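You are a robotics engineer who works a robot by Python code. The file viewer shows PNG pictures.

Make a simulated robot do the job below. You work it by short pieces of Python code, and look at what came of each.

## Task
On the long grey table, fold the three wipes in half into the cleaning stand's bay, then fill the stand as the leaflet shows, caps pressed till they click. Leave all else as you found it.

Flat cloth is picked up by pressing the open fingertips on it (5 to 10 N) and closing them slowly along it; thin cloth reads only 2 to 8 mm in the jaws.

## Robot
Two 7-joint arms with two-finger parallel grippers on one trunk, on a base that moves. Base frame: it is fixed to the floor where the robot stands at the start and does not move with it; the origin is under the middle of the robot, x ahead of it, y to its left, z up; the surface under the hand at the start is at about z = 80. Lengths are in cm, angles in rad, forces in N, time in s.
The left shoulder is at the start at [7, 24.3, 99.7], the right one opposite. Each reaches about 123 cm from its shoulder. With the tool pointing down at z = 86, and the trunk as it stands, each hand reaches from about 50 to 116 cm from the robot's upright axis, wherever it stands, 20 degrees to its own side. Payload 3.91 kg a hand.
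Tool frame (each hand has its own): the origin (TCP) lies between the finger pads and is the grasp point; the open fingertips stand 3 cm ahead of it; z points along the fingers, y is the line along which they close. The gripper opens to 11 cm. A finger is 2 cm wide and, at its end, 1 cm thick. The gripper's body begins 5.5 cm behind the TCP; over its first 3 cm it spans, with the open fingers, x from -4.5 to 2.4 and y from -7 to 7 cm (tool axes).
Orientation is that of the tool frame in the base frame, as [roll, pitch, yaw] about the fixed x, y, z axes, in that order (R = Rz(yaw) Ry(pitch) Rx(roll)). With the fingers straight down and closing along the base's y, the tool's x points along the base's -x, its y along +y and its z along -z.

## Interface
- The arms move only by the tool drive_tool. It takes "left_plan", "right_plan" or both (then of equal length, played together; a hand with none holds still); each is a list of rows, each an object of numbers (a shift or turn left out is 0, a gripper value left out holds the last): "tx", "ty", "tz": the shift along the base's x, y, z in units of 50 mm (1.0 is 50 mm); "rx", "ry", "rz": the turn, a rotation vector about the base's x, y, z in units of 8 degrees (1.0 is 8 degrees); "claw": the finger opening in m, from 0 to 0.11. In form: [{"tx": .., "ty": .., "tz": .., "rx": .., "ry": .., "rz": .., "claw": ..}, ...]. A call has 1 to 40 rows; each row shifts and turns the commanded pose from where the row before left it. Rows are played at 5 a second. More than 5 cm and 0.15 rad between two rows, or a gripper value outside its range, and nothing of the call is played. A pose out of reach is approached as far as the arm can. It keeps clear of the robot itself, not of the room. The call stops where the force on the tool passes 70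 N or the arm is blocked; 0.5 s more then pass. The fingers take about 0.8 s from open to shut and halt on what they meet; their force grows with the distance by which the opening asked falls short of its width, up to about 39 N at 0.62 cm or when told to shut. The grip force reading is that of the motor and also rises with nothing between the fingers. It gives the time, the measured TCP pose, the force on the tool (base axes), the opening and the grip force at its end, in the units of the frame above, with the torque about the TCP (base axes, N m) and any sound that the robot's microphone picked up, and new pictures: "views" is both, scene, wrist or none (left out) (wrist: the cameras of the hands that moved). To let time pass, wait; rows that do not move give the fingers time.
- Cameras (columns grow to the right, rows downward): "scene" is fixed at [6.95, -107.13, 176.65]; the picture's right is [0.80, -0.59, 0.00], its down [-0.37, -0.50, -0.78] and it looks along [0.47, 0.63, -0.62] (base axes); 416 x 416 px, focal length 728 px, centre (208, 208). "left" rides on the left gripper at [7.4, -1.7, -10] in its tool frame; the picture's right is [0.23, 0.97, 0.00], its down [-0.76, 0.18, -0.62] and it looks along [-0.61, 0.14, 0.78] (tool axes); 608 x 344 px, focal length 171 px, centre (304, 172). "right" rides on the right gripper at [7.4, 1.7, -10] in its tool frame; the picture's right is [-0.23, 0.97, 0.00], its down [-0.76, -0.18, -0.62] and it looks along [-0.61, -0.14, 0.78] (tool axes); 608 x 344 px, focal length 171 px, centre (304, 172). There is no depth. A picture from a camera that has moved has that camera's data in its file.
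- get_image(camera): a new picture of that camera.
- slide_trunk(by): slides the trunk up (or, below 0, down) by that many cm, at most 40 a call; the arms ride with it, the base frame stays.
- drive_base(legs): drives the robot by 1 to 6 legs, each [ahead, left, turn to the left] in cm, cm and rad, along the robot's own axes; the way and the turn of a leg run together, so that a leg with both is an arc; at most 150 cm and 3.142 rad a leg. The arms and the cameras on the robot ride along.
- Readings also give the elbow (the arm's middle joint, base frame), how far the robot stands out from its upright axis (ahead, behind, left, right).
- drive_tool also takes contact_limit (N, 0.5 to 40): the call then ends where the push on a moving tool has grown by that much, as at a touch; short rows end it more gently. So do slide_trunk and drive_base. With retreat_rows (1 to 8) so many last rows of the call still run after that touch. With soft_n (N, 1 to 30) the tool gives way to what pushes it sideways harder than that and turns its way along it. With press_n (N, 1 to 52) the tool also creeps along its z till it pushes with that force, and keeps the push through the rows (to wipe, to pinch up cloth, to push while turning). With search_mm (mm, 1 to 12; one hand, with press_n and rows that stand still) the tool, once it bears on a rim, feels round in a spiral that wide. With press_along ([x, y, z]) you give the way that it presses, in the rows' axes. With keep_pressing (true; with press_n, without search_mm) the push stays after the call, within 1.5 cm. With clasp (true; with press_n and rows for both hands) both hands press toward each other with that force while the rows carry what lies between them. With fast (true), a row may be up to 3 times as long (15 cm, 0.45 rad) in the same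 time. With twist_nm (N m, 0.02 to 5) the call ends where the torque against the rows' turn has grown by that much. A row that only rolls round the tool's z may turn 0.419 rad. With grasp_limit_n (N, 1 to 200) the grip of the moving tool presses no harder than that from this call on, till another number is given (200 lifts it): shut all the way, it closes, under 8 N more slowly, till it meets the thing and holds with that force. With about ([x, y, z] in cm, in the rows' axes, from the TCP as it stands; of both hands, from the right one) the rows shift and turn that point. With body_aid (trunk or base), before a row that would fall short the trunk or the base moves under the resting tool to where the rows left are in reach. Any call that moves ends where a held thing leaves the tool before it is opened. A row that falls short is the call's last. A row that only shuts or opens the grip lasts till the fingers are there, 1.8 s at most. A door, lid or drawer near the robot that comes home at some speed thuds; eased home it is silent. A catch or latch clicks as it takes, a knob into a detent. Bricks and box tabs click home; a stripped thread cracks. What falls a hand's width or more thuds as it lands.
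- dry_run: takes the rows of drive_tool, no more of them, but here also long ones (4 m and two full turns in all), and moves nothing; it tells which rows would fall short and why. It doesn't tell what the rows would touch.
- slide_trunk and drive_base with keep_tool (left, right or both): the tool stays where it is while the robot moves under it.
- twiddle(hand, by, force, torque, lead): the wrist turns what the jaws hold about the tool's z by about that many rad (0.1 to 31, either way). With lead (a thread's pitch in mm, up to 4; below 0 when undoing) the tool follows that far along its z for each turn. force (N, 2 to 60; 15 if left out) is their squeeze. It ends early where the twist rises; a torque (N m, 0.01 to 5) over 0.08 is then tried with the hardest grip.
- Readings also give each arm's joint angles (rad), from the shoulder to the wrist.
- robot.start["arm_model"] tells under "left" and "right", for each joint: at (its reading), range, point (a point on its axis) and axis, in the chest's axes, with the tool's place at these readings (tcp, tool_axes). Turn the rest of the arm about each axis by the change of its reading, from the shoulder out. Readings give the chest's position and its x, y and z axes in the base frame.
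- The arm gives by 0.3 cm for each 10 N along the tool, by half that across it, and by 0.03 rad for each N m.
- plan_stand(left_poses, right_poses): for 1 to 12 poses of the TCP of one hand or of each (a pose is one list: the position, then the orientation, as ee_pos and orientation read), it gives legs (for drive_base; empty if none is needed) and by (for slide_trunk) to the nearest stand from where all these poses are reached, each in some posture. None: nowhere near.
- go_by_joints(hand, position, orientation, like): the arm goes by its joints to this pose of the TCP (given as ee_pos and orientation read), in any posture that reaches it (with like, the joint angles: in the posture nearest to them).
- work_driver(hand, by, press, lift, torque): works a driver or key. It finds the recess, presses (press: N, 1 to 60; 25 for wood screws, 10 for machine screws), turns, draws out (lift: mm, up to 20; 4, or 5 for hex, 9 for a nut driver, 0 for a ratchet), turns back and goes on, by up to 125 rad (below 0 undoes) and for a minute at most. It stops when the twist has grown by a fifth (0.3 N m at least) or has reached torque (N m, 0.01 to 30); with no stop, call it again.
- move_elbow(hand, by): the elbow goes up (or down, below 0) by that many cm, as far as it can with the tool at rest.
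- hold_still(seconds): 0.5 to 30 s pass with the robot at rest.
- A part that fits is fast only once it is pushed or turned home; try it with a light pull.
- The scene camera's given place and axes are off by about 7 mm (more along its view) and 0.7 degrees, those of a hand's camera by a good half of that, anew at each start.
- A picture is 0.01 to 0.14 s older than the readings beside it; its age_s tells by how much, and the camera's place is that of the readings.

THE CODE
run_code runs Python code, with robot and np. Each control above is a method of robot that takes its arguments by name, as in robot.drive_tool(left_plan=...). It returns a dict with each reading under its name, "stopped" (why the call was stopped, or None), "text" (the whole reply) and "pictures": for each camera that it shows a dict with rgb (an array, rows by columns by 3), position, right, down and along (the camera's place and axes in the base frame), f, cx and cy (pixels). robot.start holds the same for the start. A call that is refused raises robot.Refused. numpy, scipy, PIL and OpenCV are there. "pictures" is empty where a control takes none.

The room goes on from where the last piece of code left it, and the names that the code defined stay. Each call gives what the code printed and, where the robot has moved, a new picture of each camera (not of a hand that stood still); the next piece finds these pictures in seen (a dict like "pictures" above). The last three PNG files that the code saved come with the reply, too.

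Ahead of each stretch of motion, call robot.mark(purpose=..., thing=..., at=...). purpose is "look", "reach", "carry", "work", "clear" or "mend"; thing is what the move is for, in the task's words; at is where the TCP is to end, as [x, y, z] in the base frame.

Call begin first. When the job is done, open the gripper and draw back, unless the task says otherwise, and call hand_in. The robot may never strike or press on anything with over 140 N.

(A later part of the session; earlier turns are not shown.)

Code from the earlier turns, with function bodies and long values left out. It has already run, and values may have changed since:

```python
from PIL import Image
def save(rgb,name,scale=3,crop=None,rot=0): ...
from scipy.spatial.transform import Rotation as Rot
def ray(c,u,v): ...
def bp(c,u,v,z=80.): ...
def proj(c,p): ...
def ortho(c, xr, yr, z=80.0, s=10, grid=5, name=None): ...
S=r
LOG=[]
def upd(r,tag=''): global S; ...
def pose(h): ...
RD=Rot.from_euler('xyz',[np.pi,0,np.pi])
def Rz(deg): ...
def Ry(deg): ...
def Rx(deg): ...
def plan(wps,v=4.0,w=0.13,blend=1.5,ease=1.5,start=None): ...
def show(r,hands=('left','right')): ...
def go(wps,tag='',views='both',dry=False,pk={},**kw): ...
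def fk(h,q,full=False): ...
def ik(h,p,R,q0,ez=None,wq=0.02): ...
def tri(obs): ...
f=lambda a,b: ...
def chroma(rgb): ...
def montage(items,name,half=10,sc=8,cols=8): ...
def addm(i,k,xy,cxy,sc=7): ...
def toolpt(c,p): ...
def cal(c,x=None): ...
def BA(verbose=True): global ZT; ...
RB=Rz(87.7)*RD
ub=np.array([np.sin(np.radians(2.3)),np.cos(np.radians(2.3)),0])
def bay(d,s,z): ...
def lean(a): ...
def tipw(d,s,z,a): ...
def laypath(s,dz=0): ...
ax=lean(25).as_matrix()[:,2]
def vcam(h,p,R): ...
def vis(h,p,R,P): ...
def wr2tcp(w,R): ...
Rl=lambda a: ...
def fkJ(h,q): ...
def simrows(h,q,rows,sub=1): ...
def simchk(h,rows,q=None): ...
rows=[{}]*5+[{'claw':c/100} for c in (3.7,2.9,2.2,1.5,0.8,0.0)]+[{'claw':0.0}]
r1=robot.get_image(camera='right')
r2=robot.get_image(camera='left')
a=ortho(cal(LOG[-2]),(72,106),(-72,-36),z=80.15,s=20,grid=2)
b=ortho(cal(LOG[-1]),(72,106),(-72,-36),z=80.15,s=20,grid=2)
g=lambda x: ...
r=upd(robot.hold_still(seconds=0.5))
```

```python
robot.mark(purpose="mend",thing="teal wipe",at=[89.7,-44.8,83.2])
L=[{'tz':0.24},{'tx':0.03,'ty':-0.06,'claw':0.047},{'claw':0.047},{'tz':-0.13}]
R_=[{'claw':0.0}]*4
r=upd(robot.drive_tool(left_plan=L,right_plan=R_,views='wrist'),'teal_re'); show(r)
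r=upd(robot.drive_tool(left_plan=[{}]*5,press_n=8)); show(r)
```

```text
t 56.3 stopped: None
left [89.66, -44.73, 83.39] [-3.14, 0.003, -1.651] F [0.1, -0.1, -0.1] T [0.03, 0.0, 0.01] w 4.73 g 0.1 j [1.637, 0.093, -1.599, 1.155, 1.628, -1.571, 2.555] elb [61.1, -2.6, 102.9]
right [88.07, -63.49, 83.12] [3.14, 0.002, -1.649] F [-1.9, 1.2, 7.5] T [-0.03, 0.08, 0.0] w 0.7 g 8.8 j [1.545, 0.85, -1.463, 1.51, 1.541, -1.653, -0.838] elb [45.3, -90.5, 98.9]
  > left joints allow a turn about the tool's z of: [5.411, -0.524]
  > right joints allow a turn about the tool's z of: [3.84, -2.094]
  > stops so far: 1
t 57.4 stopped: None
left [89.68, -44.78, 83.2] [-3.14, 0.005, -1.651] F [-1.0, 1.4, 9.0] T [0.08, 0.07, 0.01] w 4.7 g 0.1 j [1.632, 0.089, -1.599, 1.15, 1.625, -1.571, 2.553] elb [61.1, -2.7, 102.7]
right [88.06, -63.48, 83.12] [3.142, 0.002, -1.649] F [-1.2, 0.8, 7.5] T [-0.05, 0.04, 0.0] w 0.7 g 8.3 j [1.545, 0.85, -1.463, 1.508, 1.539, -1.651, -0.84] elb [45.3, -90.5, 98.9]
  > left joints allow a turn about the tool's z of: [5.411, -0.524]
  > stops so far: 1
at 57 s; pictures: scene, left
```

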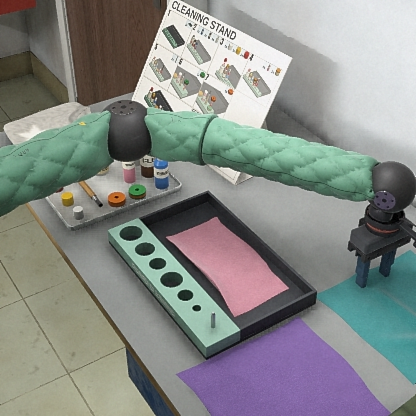

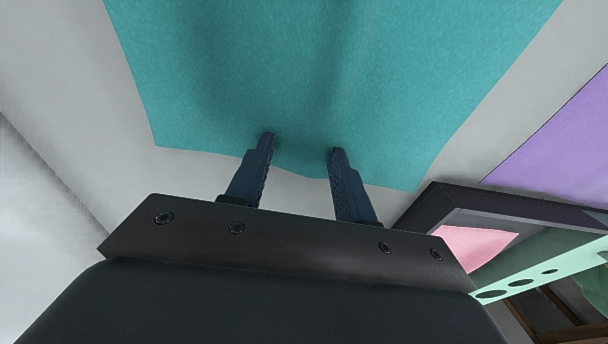

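```python
robot.mark(purpose="work",thing="teal wipe",at=[89.7,-44.8,83.2])
L=[{'claw':c/100} for c in (4.1,3.5,2.9,2.3,1.7,1.2,0.0,0.0,0.0)]
R_=[{}]*5+[{'claw':0.012},{'claw':0.0},{'claw':0.0},{'claw':0.0}]
r=upd(robot.drive_tool(left_plan=L,right_plan=R_,press_n=7,views='wrist'),'teal_pinch3'); show(r)
```

```text
t 65.4 stopped: None
left [89.75, -44.77, 83.22] [-3.135, 0.003, -1.649] F [2.1, -1.4, 6.6] T [0.05, -0.05, 0.01] w 0.23 g 7.9 j [1.63, 0.091, -1.592, 1.155, 1.616, -1.571, 2.559] elb [61.1, -2.6, 102.6]
right [88.08, -63.49, 83.12] [-3.14, 0.002, -1.649] F [1.4, -0.4, 7.2] T [-0.08, -0.02, 0.03] w 0.23 g 4.4 j [1.543, 0.852, -1.459, 1.51, 1.538, -1.651, -0.838] elb [45.3, -90.5, 98.8]
  > left joints allow a turn about the tool's z of: [5.411, -0.524]
  > right joints allow a turn about the tool's z of: [3.84, -2.094]
  > stops so far: 1
at 65 s; pictures: scene, right, left
```

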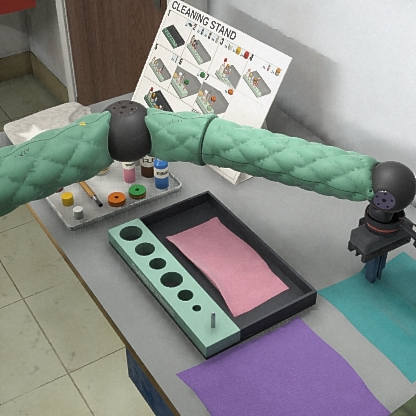

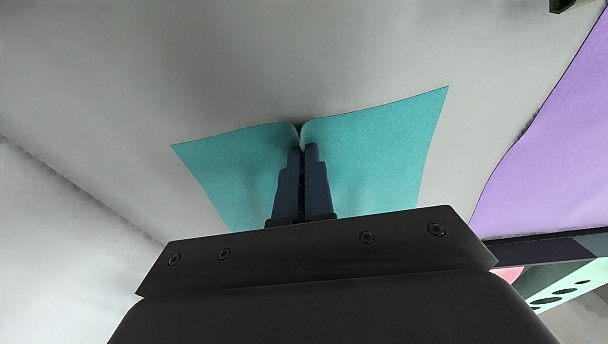

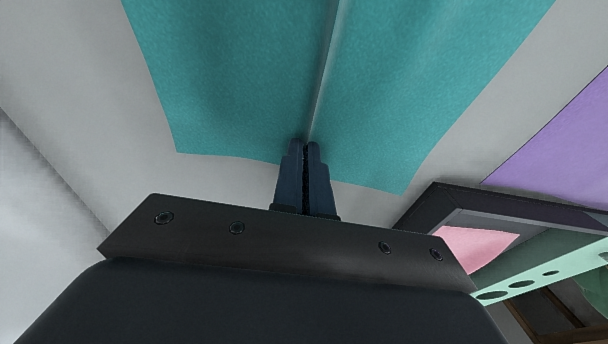

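```python
robot.mark(purpose="carry",thing="teal wipe",at=list(map(float,bay(20,-9.4,97.5))))
pL,_=pose('left'); pR,_=pose('right'); print(np.linalg.norm(pL-pR))
r=go({'left':[(pL+[0,0,4],None,0)],'right':[(pR+[0,0,4],None,0)]},tag='teal_l1',pk=dict(v=1.4,ease=1.5))
```

```text
18.794608269394708
t 66.8 stopped: None
left [89.67, -44.75, 86.9] [-3.135, 0.005, -1.649] F [0.1, -0.2, -0.3] T [0.01, -0.01, -0.01] w 0.2 g 39.3 j [1.66, 0.091, -1.564, 1.154, 1.628, -1.613, 2.559] elb [61.0, -2.6, 104.3]
right [88.03, -63.53, 86.79] [3.14, 0.002, -1.649] F [0.1, 0.1, 0.0] T [0.0, 0.02, 0.01] w 0.23 g 4.0 j [1.574, 0.848, -1.435, 1.506, 1.557, -1.702, -0.838] elb [45.4, -90.39, 100.1]
  > left joints allow a turn about the tool's z of: [5.411, -0.524]
  > right joints allow a turn about the tool's z of: [3.84, -2.094]
  > stops so far: 1
at 67 s; pictures: scene, right, left
```

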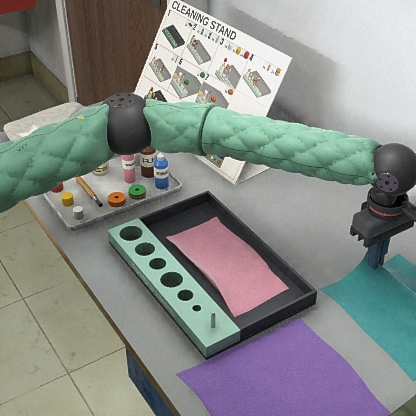

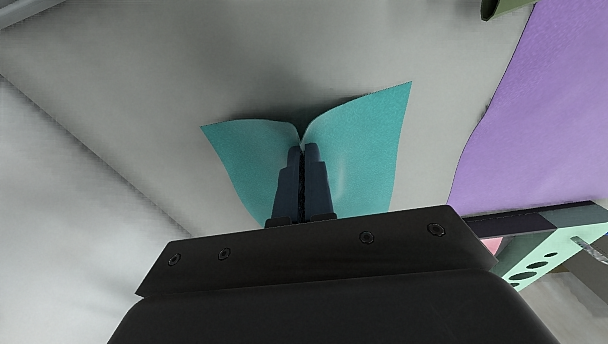

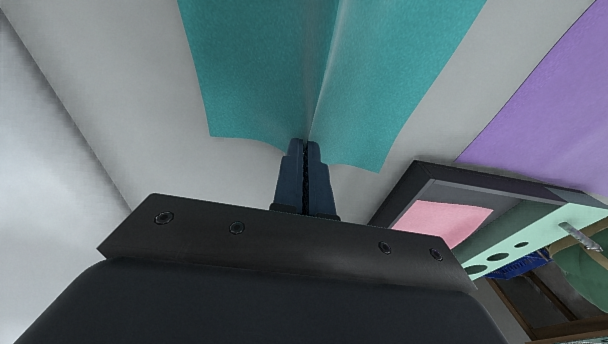

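```python
pL,_=pose('left'); pR,_=pose('right'); hs=np.linalg.norm(pL-pR)/2
W={'left':[([pL[0],pL[1]+0.5,94],None,None),([pL[0]-2,pL[1]+8,97],None,None),(bay(20,hs,97),RB,None)],
   'right':[([pR[0],pR[1]+0.5,94],None,None),([pR[0]-2,pR[1]+8,97],None,None),(bay(20,-hs,97),RB,None)]}
r=go(W,tag='teal_lift',pk=dict(v=[1.8,2.2,2.4],ease=3))
save(r['pictures']['scene']['rgb'],'a.png',5,(170,100,416,340))
```

```text
t 71.9 stopped: None
left [80.8, -16.38, 97.02] [3.14, -0.007, -1.616] F [0.1, -0.3, -0.1] T [0.01, -0.02, -0.01] w 0.2 g 39.6 j [1.754, 0.625, -1.499, 1.663, 1.733, -1.724, 2.583] elb [52.3, 24.8, 108.3]
right [80.03, -35.21, 96.97] [3.141, 0.0, -1.618] F [0.0, 0.2, 0.2] T [0.0, 0.01, 0.0] w 0.23 g 4.0 j [1.684, 0.552, -1.403, 1.658, 1.681, -1.784, -0.401] elb [54.5, -77.5, 105.7]
  > left joints allow a turn about the tool's z of: [5.585, -0.349]
  > right joints allow a turn about the tool's z of: [3.491, -2.443]
  > stops so far: 1
at 72 s; pictures: scene, right, left, a.png
```

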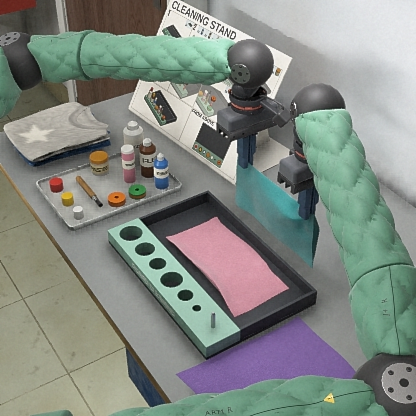

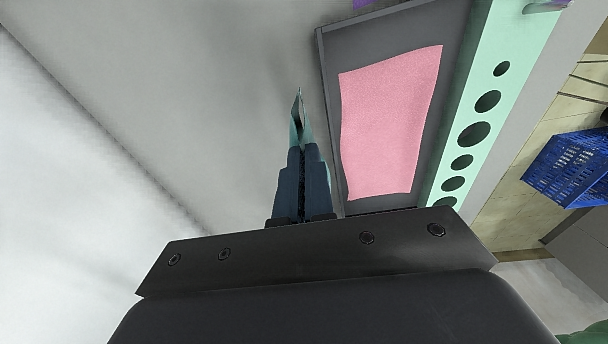

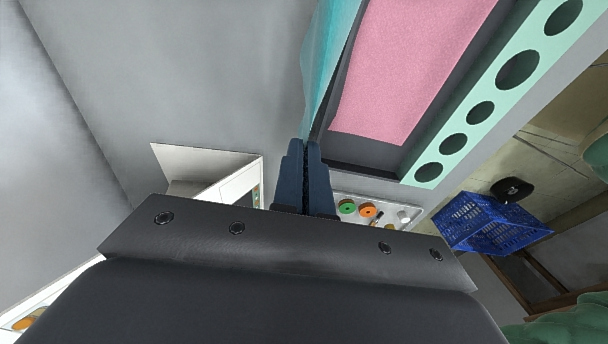

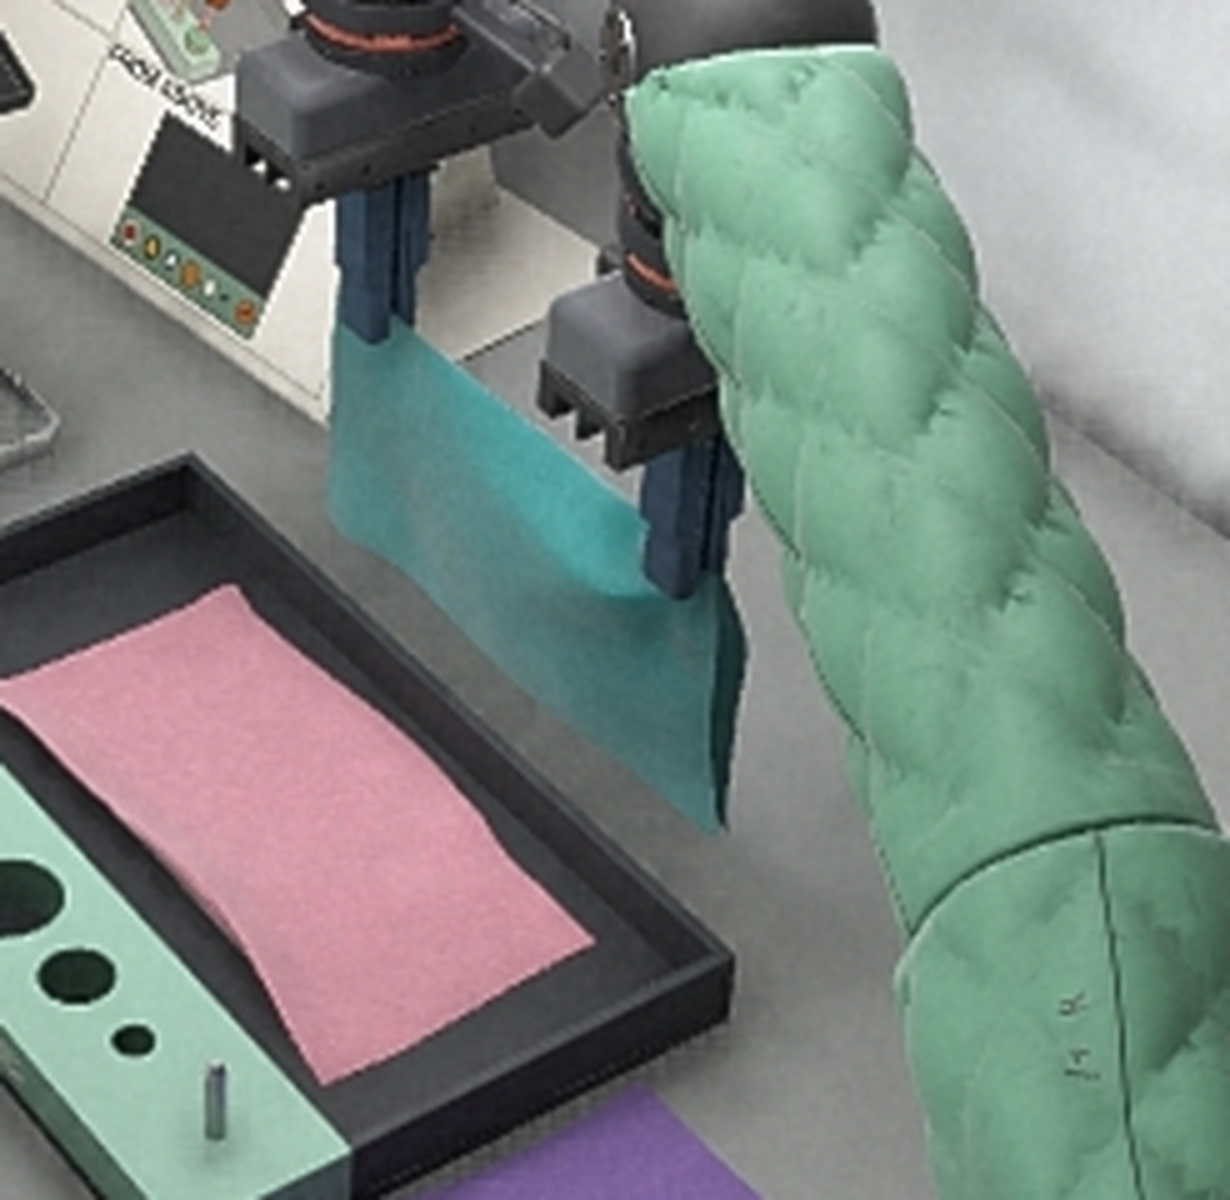

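```python
def laypath(s,dz=0,de=4.0): return [tipw(16,s,92.9,2),tipw(11.3,s,90.7,8),tipw(7.2,s,86.6+dz,17),tipw(de,s,82.2+dz,25)]
W={'left':laypath(hs,0.35),'right':laypath(-hs,0.35)}
robot.mark(purpose="carry",thing="teal wipe into the bay",at=list(map(float,W['right'][-1][0])))
r=go(W,tag='teal_lay',pk=dict(v=1.3,ease=2.5))
```

```text
t 76.7 stopped: None
left [63.48, -15.56, 85.31] [-2.703, 0.003, -1.609] F [0.3, 0.2, -0.2] T [-0.03, 0.04, 0.0] w 0.2 g 39.0 j [1.663, 0.84, -1.595, 2.309, 1.204, -1.508, 3.019] elb [45.9, 33.9, 103.2]
right [62.66, -34.35, 85.26] [-2.705, -0.003, -1.607] F [0.1, 0.1, 0.1] T [-0.01, 0.03, 0.01] w 0.23 g 4.0 j [1.59, 0.693, -1.515, 2.279, 1.182, -1.635, 0.03] elb [50.8, -84.0, 100.7]
  > left joints allow a turn about the tool's z of: [6.109, 0.0]
  > right joints allow a turn about the tool's z of: [3.142, -3.142]
  > stops so far: 1
at 77 s; pictures: scene, right, left
```

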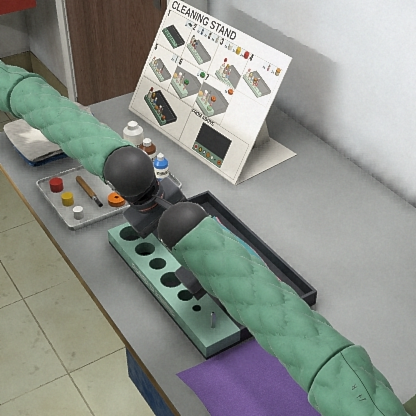

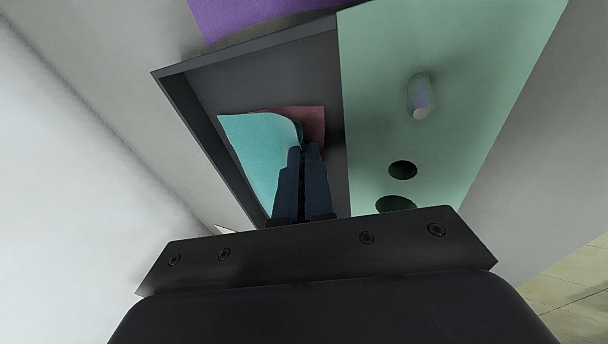

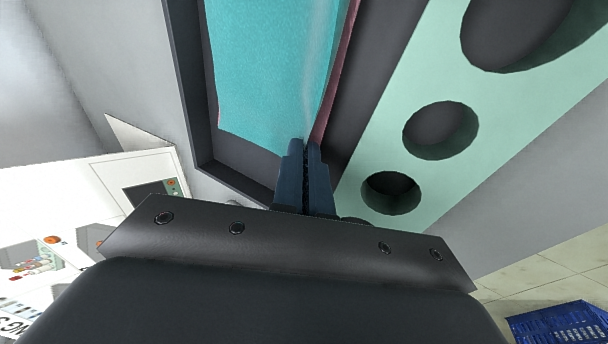

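```python
robot.mark(purpose="clear",thing="teal wipe",at=list(map(float,pose('right')[0]-4*ax)))
rows=[{'claw':0.019}]
r=upd(robot.drive_tool(left_plan=rows,right_plan=rows)); show(r)
pL,_=pose('left'); pR,_=pose('right')
gl=np.array([59.45,-46.2]); gr=np.array([58.0,-65.0]); RU=Rz(85.8)*RD
W={'left':[(pL-4*ax,lean(25),None),(bay(3,6,95),lean(10),3),([gl[0]+0.5,gl[1]+3,95],RU,4.7)],'right':[(pR-4*ax,lean(25),None),(bay(3,-13,95),lean(10),3),([gr[0]+0.5,gr[1]+3,95],RU,4.7)]}
PK=dict(v=[1.5,2.6,3.2],ease=2)
pl=go(W,dry=True,pk=PK)
for h in W:
    o=simrows(h,S[h+'_joint angles'],pl[h+'_plan'])
    for q,pts in o[::4]+o[-1:]: print(h,q.round(2),pts[3].round(0),pts[4].round(0),pts[5].round(0))
```

```text
t 77.5 stopped: None
left [63.44, -15.53, 85.26] [-2.705, 0.003, -1.609] F [0.3, 0.4, 0.0] T [-0.05, 0.02, -0.02] w 1.91 g 0.1 j [1.663, 0.84, -1.595, 2.309, 1.204, -1.508, 3.019] elb [45.8, 34.0, 103.2]
right [62.71, -34.4, 85.34] [-2.707, -0.004, -1.607] F [0.1, 0.0, 0.0] T [-0.01, 0.02, 0.0] w 1.91 g 0.0 j [1.59, 0.693, -1.513, 2.279, 1.185, -1.635, 0.028] elb [50.8, -84.0, 100.8]
  > left joints allow a turn about the tool's z of: [6.109, 0.0]
  > right joints allow a turn about the tool's z of: [3.142, -3.142]
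  > stops so far: 1
16 rows: every row is in reach
left [ 1.67  0.84 -1.59  2.31  1.21 -1.51  3.02] [ 46.  35. 103.] [ 51.  19. 103.] [ 54. -15. 103.]
left [ 1.74  0.8  -1.53  2.27  1.42 -1.57  2.99] [ 47.  33. 106.] [ 52.  18. 108.] [ 55. -16. 110.]
left [ 1.77  0.61 -1.49  2.1   1.68 -1.64  3.02] [ 53.  24. 109.] [ 57.   9. 111.] [ 59. -25. 114.]
left [ 1.77  0.37 -1.48  1.97  1.75 -1.65  3.12] [ 58.  13. 110.] [ 61.  -3. 112.] [ 59. -37. 114.]
left [ 1.76  0.26 -1.48  1.89  1.78 -1.64  3.15] [ 59.   7. 110.] [ 62.  -9. 112.] [ 59. -43. 115.]
right [ 1.59  0.69 -1.51  2.28  1.19 -1.64  0.03] [ 51. -84. 101.] [ 54. -67. 102.] [ 54. -34. 103.]
right [ 1.65  0.72 -1.43  2.26  1.39 -1.68 -0.02] [ 50. -85. 104.] [ 54. -69. 106.] [ 55. -35. 110.]
right [ 1.67  0.87 -1.36  2.2   1.66 -1.73 -0.19] [ 44. -91. 104.] [ 51. -76. 108.] [ 58. -44. 114.]
right [ 1.65  1.1  -1.34  2.22  1.74 -1.77 -0.37] [ 34. -98. 103.] [ 44. -86. 107.] [ 58. -56. 115.]
right [ 1.65  1.21 -1.33  2.21  1.77 -1.8  -0.48] [  29. -101.  103.] [ 40. -90. 107.] [ 58. -62. 115.]
at 78 s; pictures: scene, right, left
```

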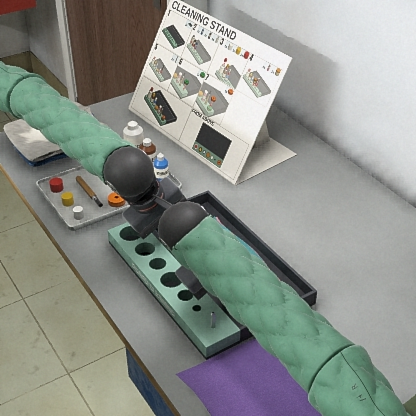

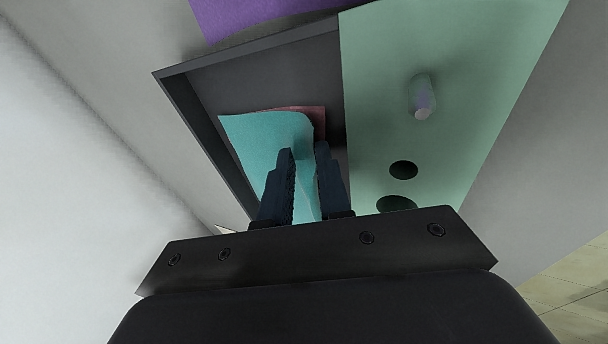

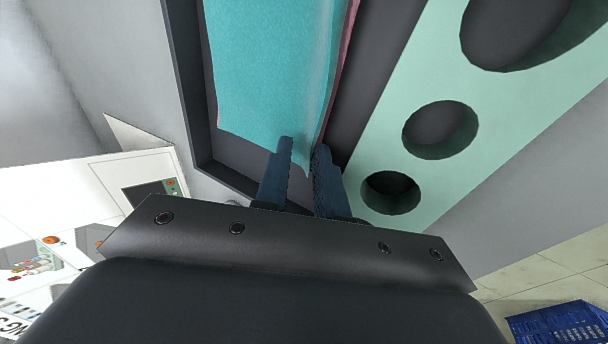

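```python
RUl=Rz(85.8-180)*RD
W={'left':[(pL-4*ax,lean(25),None),(bay(3,7,95),Rot.from_rotvec(-np.radians(8)*ub)*Rz(60)*RD,3),([62,-29,96],Rz(-10)*RD,4),([gl[0]+0.3,gl[1]+2,94],RUl,4.7)],
   'right':[(pR-4*ax,lean(25),None),(bay(3,-13,95),lean(8),3),([61,-50,96],RU,4),([gr[0]+0.3,gr[1]+2,94],RU,4.7)]}
PK=dict(v=[1.5,2.6,3.2,3.2],w=0.145,ease=2)
pl=go(W,dry=True,pk=PK)
for h in W: print(h,simchk(h,pl[h+'_plan']))
if 'every row' in robot.dry_run(**pl)['text'] and min(simchk(h,pl[h+'_plan'])[1] for h in W)>99:
    robot.mark(purpose="reach",thing="purple wipe",at=[58.3,-63,94])
    r=go(W,tag='purple_hover',pk=PK)
    a=ortho(cal(LOG[-2]),(36,84),(-84,-10),z=80.15,s=16,grid=2,name='a.png'); b=ortho(cal(LOG[-1]),(30,90),(-110,-30),z=80.15,s=16,grid=2,name='b.png')
```

```text
28 rows: every row is in reach
left (np.float64(-0.02014608183389166), np.float64(103.00217118100939), array([ 60.31970739,   5.44443989, 104.72502879]), array([ 1.65663597,  0.22961977, -1.39322062,  1.87714794,  1.72011752,
       -1.74011217,  0.02862185]))
right (np.float64(0.2153684021119755), np.float64(101.16118532071211), array([  28.19982724, -101.54284079,  102.13346146]), array([ 1.62838818,  1.23092864, -1.33226519,  2.21141898,  1.75827208,
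       -1.78796507, -0.49627861]))
t 84.2 stopped: None
left [59.82, -44.23, 94.03] [3.138, 0.0, 1.503] F [-0.1, -0.2, -0.1] T [0.03, -0.01, 0.01] w 4.73 g 0.0 j [1.653, 0.237, -1.379, 1.89, 1.702, -1.744, 0.035] elb [60.2, 5.4, 104.5]
right [58.29, -62.92, 93.94] [-3.138, 0.004, -1.644] F [0.0, 0.0, 0.1] T [-0.01, 0.0, 0.01] w 4.81 g 0.0 j [1.634, 1.222, -1.328, 2.215, 1.761, -1.791, -0.483] elb [28.6, -101.9, 101.7]
  > left joints allow a turn about the tool's z of: [2.967, -2.967]
  > right joints allow a turn about the tool's z of: [3.491, -2.443]
  > stops so far: 1
at 84 s; pictures: scene, right, left, a.png, b.png
```

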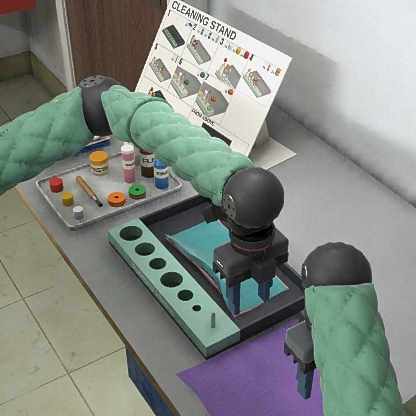

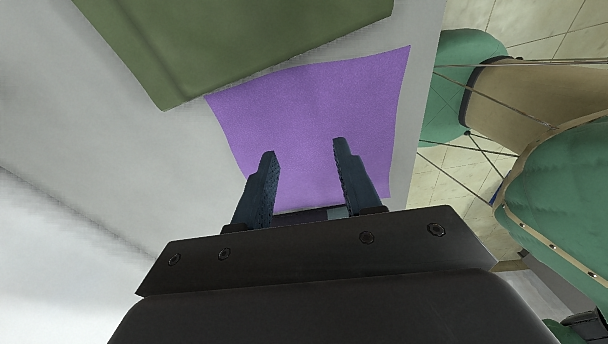

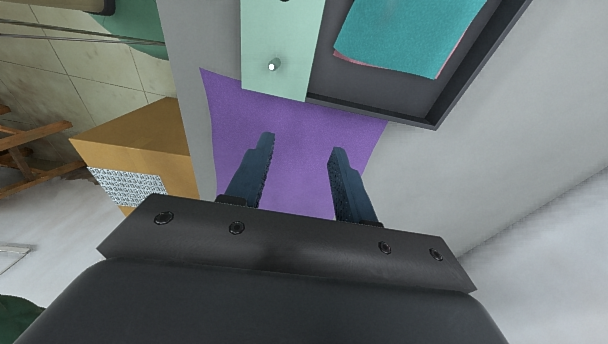

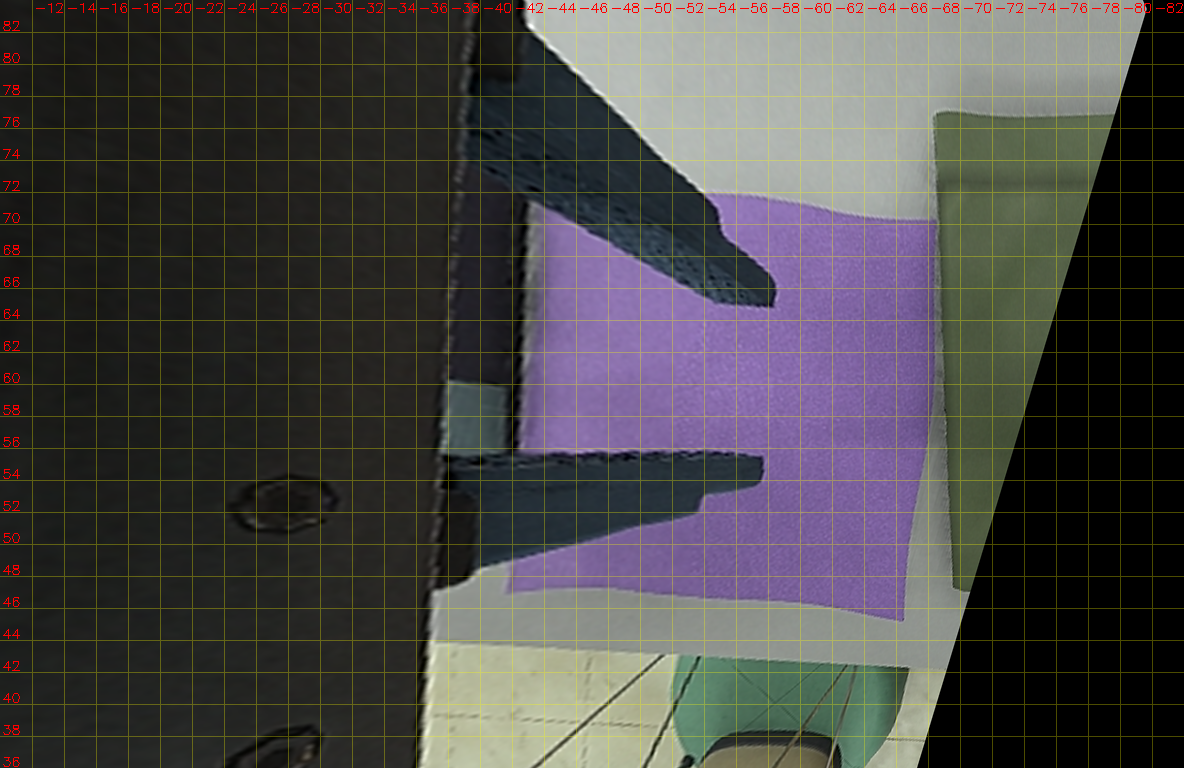

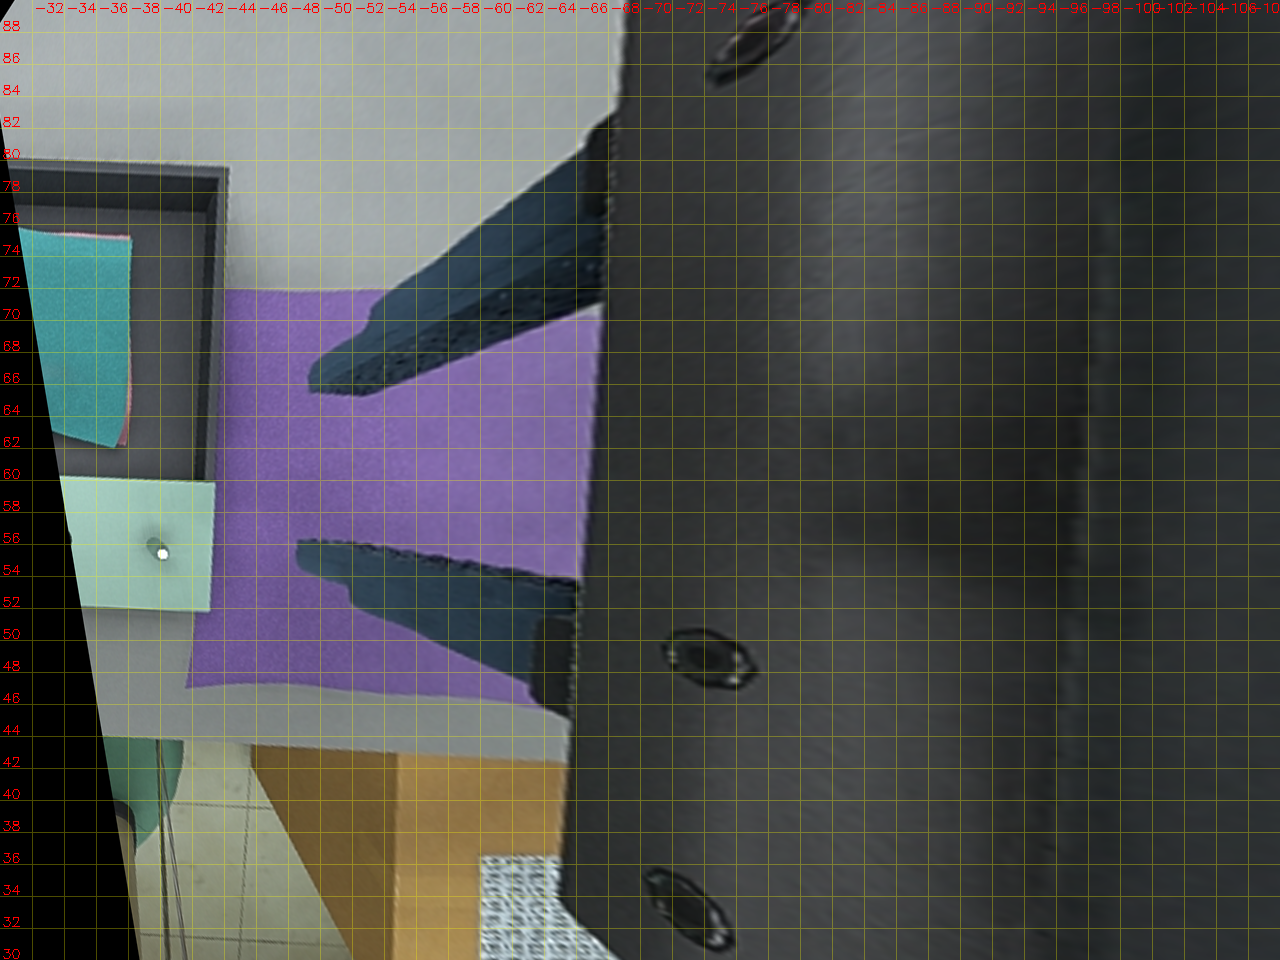

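```python
save(LOG[-3]['rgb'],'a.png',8,(140,190,320,340))
save(LOG[-1]['rgb'],'b.png',6,(300,0,520,120))
save(LOG[-2]['rgb'],'c.png',6,(140,0,420,140))
print(len(LOG))
```

```text
51
at 84 s; pictures: a.png, b.png, c.png
```

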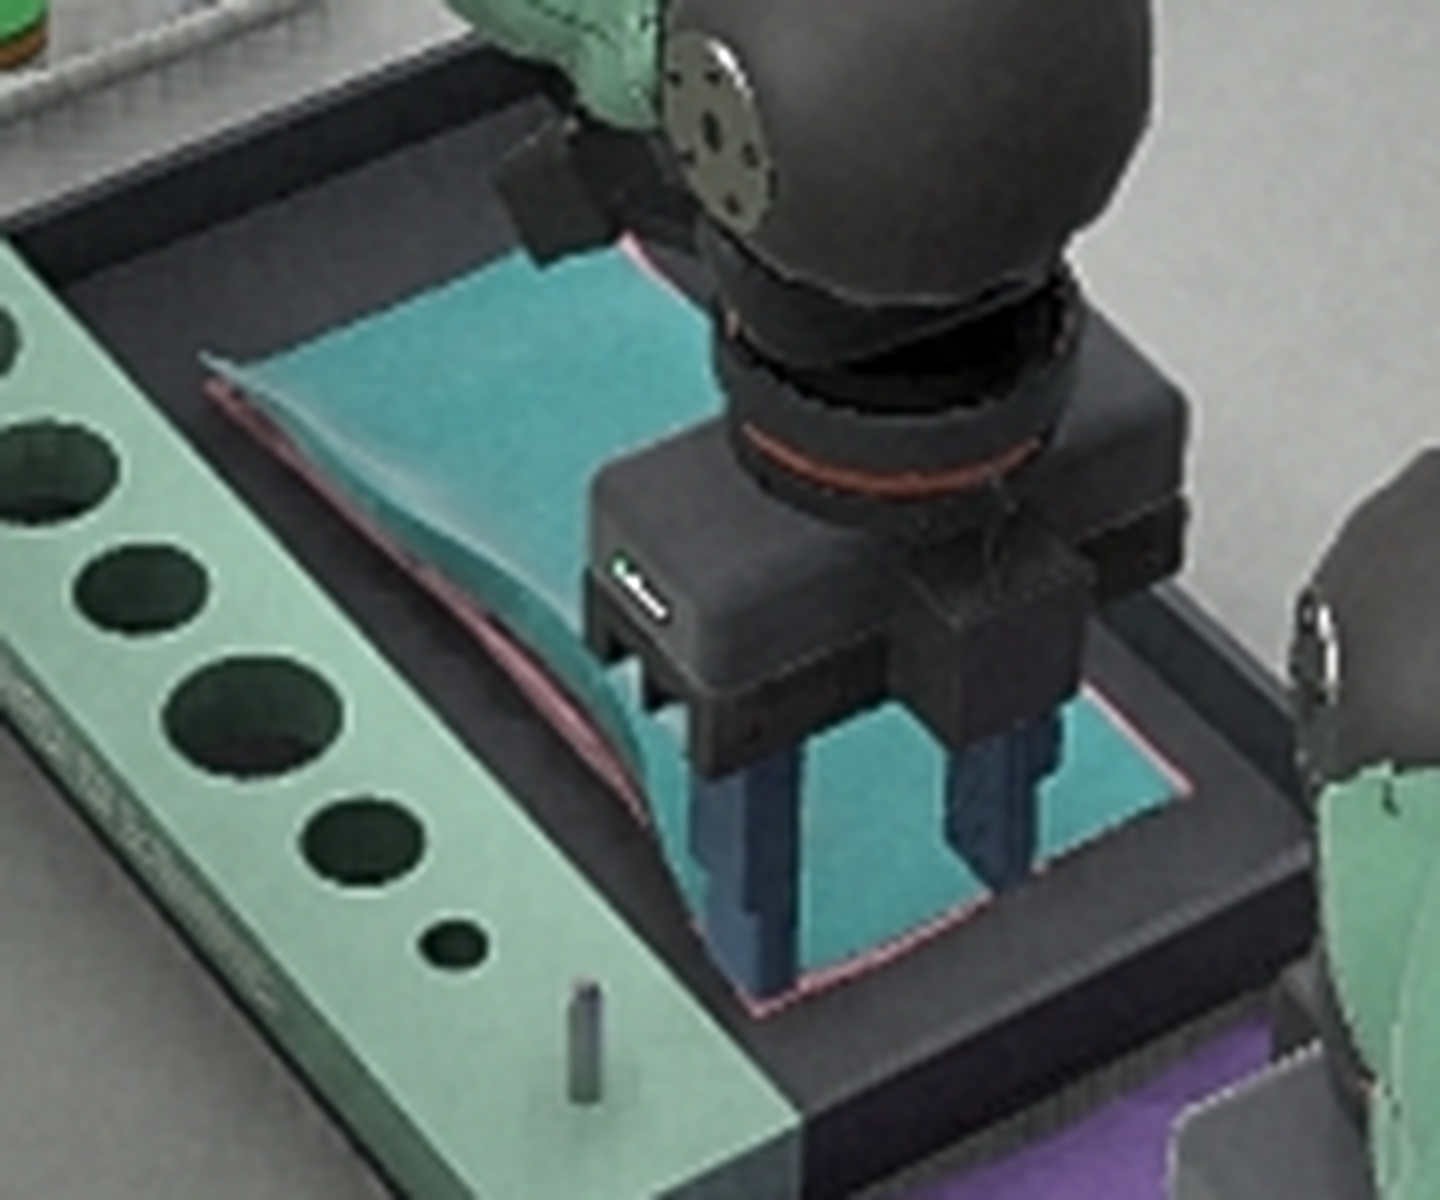

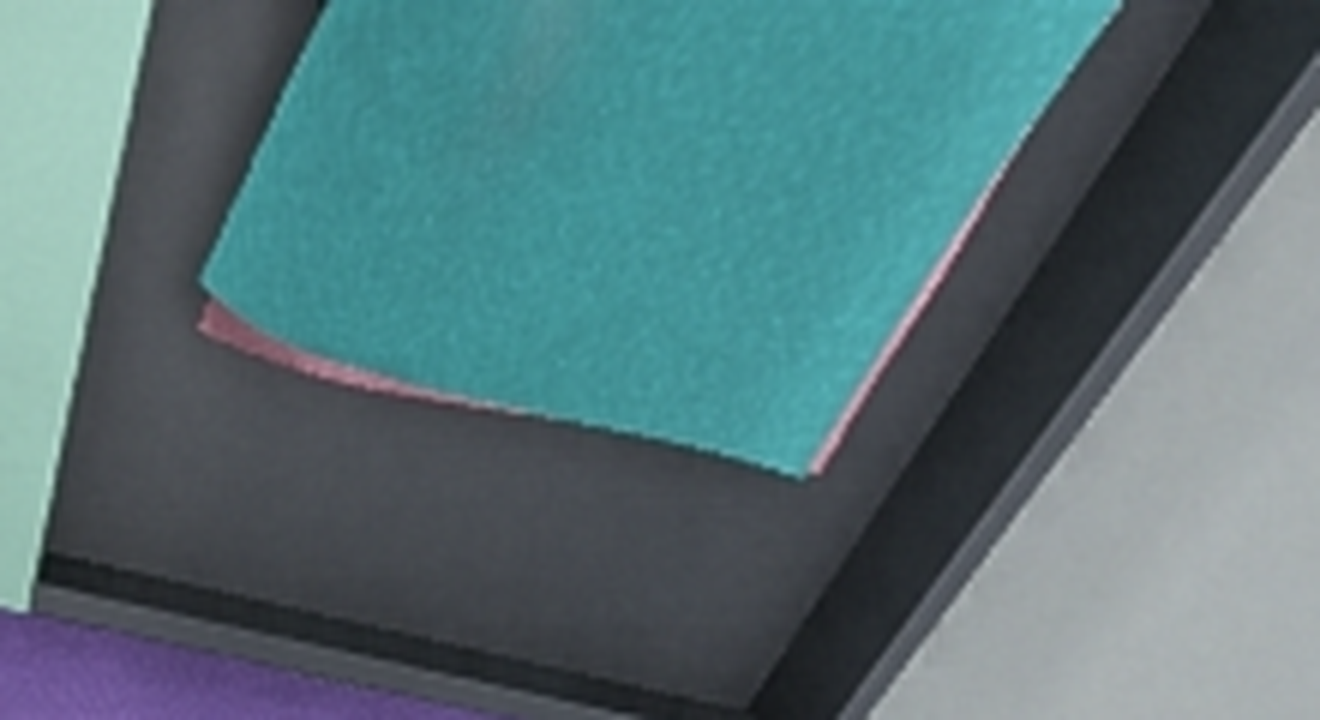

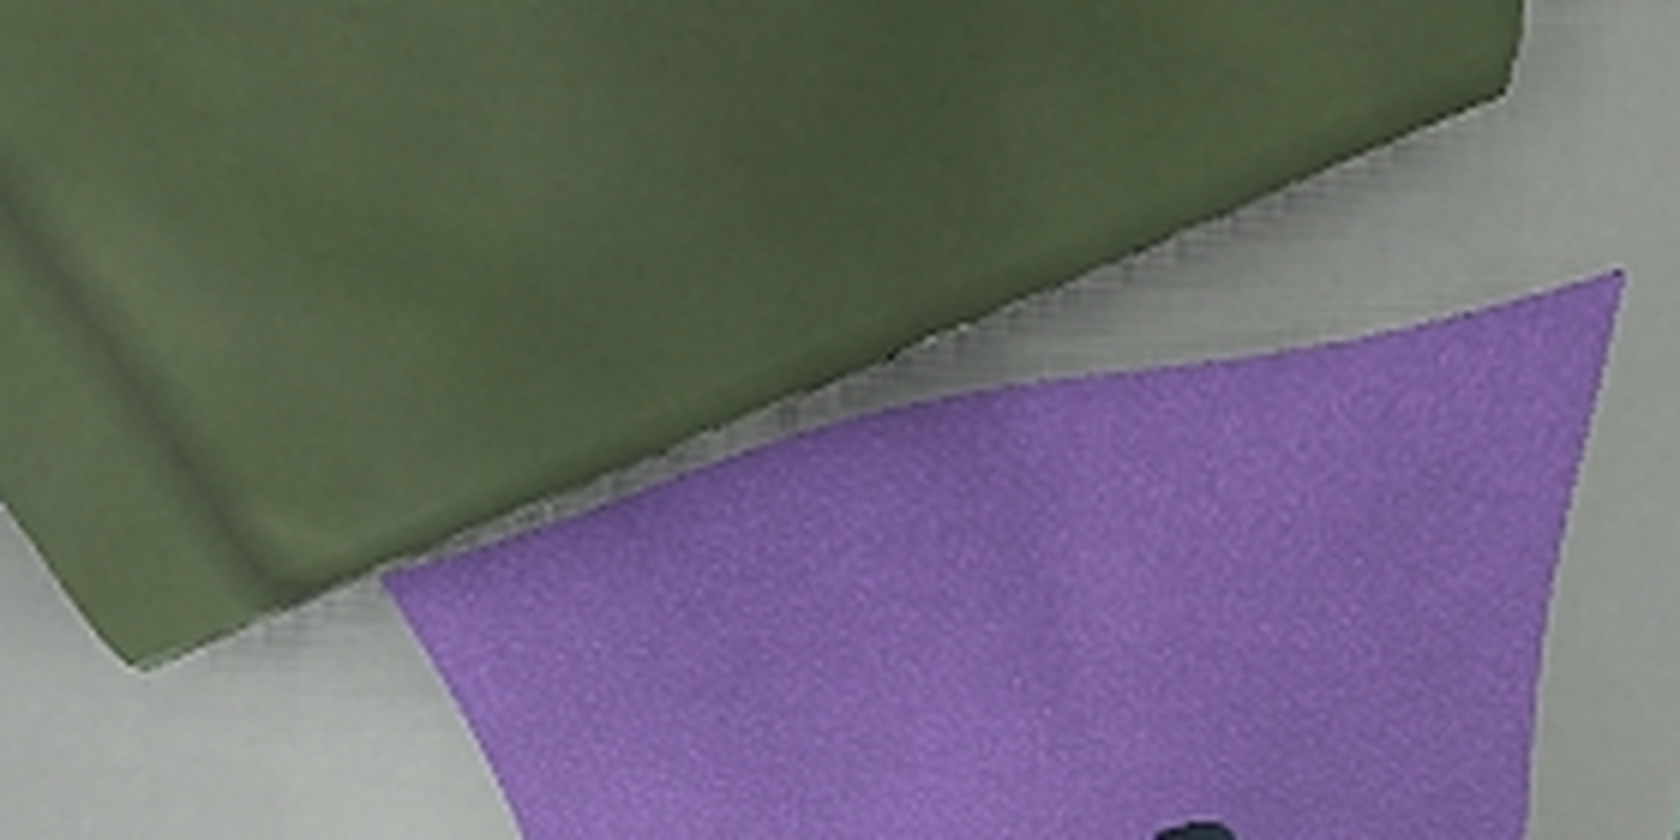

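```python
gl=np.array([59.5,-46.2]); gr=np.array([57.95,-65.0])
robot.mark(purpose="reach",thing="purple wipe",at=[57.95,-65,83.1])
r=go({'left':[([*gl,88],RUl,None),([*gl,83.55],RUl,None)],'right':[([*gr,88],RU,None),([*gr,83.5],RU,None)]},tag='purple_down',pk=dict(v=[2.8,1.5]),views='none')
r=upd(robot.drive_tool(left_plan=[{}]*5,right_plan=[{}]*5,press_n=7.5)); show(r)
if r['stopped'] is None and min(r['left_force'][2],r['right_force'][2])>5:
    robot.mark(purpose="work",thing="purple wipe",at=[57.95,-65,83.1])
    rows=[{'claw':c/100} for c in (4.2,3.6,3.0,2.4,1.8,1.25,0.0,0.0)]
    r=upd(robot.drive_tool(left_plan=rows,right_plan=rows,press_n=7,views='both'),'purple_pinch'); show(r)
```

```text
t 86.2 stopped: None
left [59.46, -46.2, 83.5] [-3.135, 0.002, 1.494] F [0.0, -0.2, 0.0] T [0.02, -0.01, 0.01] w 4.73 g 0.1 j [1.55, 0.215, -1.482, 1.897, 1.576, -1.653, 0.038] elb [60.7, 4.1, 98.8]
right [57.94, -64.96, 83.48] [3.138, -0.002, -1.644] F [0.0, 0.1, 0.3] T [-0.04, 0.0, 0.01] w 4.81 g 0.0 j [1.501, 1.286, -1.412, 2.246, 1.606, -1.656, -0.538] elb [25.5, -103.1, 98.8]
  > left joints allow a turn about the tool's z of: [2.967, -2.967]
  > right joints allow a turn about the tool's z of: [3.491, -2.443]
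  > stops so far: 1
t 87.6 stopped: None
left [59.45, -46.23, 83.14] [3.142, 0.0, 1.494] F [0.4, 1.0, 9.6] T [0.07, -0.07, 0.02] w 4.61 g 0.0 j [1.546, 0.213, -1.487, 1.897, 1.566, -1.651, 0.037] elb [60.7, 4.0, 98.6]
right [57.97, -64.92, 83.12] [-3.141, -0.002, -1.644] F [0.0, 0.8, 7.6] T [-0.08, 0.02, 0.0] w 4.55 g 2.3 j [1.492, 1.285, -1.414, 2.246, 1.597, -1.649, -0.541] elb [25.5, -103.1, 98.7]
  > left joints allow a turn about the tool's z of: [2.967, -2.967]
  > right joints allow a turn about the tool's z of: [3.491, -2.443]
  > stops so far: 1
t 91.2 stopped: None
left [59.44, -46.23, 83.14] [-3.14, -0.002, 1.499] F [-0.2, 0.1, 8.9] T [0.06, -0.05, 0.03] w 0.17 g 39.2 j [1.545, 0.213, -1.485, 1.895, 1.567, -1.653, 0.042] elb [60.7, 4.0, 98.5]
right [57.94, -64.96, 83.12] [3.138, -0.002, -1.642] F [-0.7, 0.8, 3.7] T [-0.03, 0.03, -0.01] w 0.2 g 38.2 j [1.492, 1.285, -1.412, 2.244, 1.599, -1.651, -0.543] elb [25.5, -103.1, 98.7]
  > left joints allow a turn about the tool's z of: [2.967, -2.967]
  > right joints allow a turn about the tool's z of: [3.491, -2.443]
  > stops so far: 1
at 91 s; pictures: scene, right, left
```

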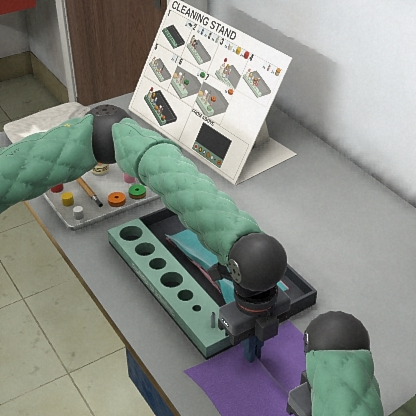

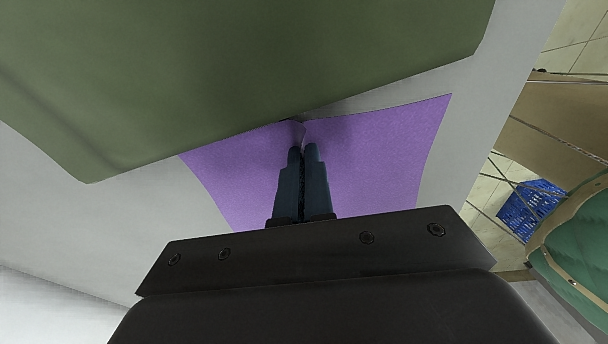

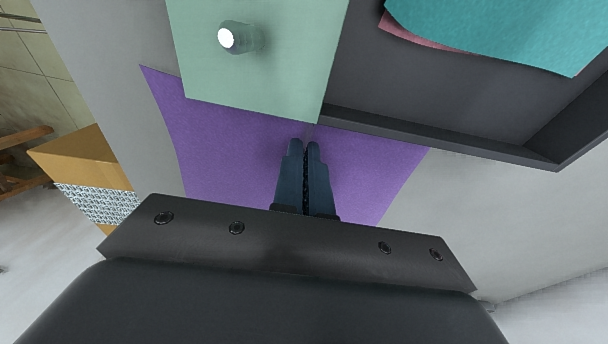

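```python
pL,_=pose('left'); pR,_=pose('right'); hs=np.linalg.norm(pL-pR)/2
RBl=Rz(87.7-180)*RD
W={'left':[([pL[0],pL[1]-0.5,88],None,None),([pL[0]+0.5,pL[1]-0.5,96],None,None),([pL[0]+6,pL[1]+1,99.5],None,None),(bay(18.5,hs-5,99.5),RBl,None),(bay(20,hs,97.3),RBl,None)],
   'right':[([pR[0],pR[1]-0.5,88],None,None),([pR[0]+0.5,pR[1]-0.5,96],None,None),([pR[0]+6,pR[1]+1,99.5],None,None),(bay(18.5,-hs-5,99.5),RB,None),(bay(20,-hs,97.3),RB,None)]}
PK=dict(v=[1.5,1.8,2.0,2.4,1.8],ease=3)
pl=go(W,dry=True,pk=PK)
for h in W: print(h,simchk(h,pl[h+'_plan']))
robot.mark(purpose="carry",thing="purple wipe",at=list(map(float,bay(20,-hs,97))))
r=go(W,tag='purple_lift',pk=PK)
save(r['pictures']['scene']['rgb'],'a.png',5,(170,100,416,340))
```

```text
29 rows: every row is in reach
left (np.float64(0.17079967598298684), np.float64(98.70169370393545), array([ 53.15197761,  24.34965736, 103.77134537]), array([ 1.64296055,  0.61126373, -1.34600538,  1.65042418,  1.64961209,
       -1.82365397, -0.55116985]))
right (np.float64(0.1363536432787098), np.float64(98.84770744503102), array([ 54.75336002, -76.78706965, 105.32880076]), array([ 1.67377455,  0.5375401 , -1.38710742,  1.64055272,  1.66922917,
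       -1.79835139, -0.41060428]))
t 98.1 stopped: None
left [80.72, -16.29, 97.06] [-3.136, -0.002, 1.531] F [-0.2, -0.9, 0.4] T [0.0, -0.03, 0.01] w 0.17 g 38.5 j [1.691, 0.618, -1.414, 1.663, 1.686, -1.787, -0.543] elb [52.9, 24.5, 105.8]
right [80.05, -35.08, 97.08] [-3.138, 0.0, -1.616] F [0.1, 0.6, -0.1] T [0.0, 0.01, 0.0] w 0.17 g 39.1 j [1.717, 0.553, -1.445, 1.658, 1.7, -1.754, -0.405] elb [54.2, -77.6, 107.1]
  > left joints allow a turn about the tool's z of: [2.443, -3.491]
  > right joints allow a turn about the tool's z of: [3.491, -2.443]
  > stops so far: 1
at 98 s; pictures: scene, right, left, a.png
```

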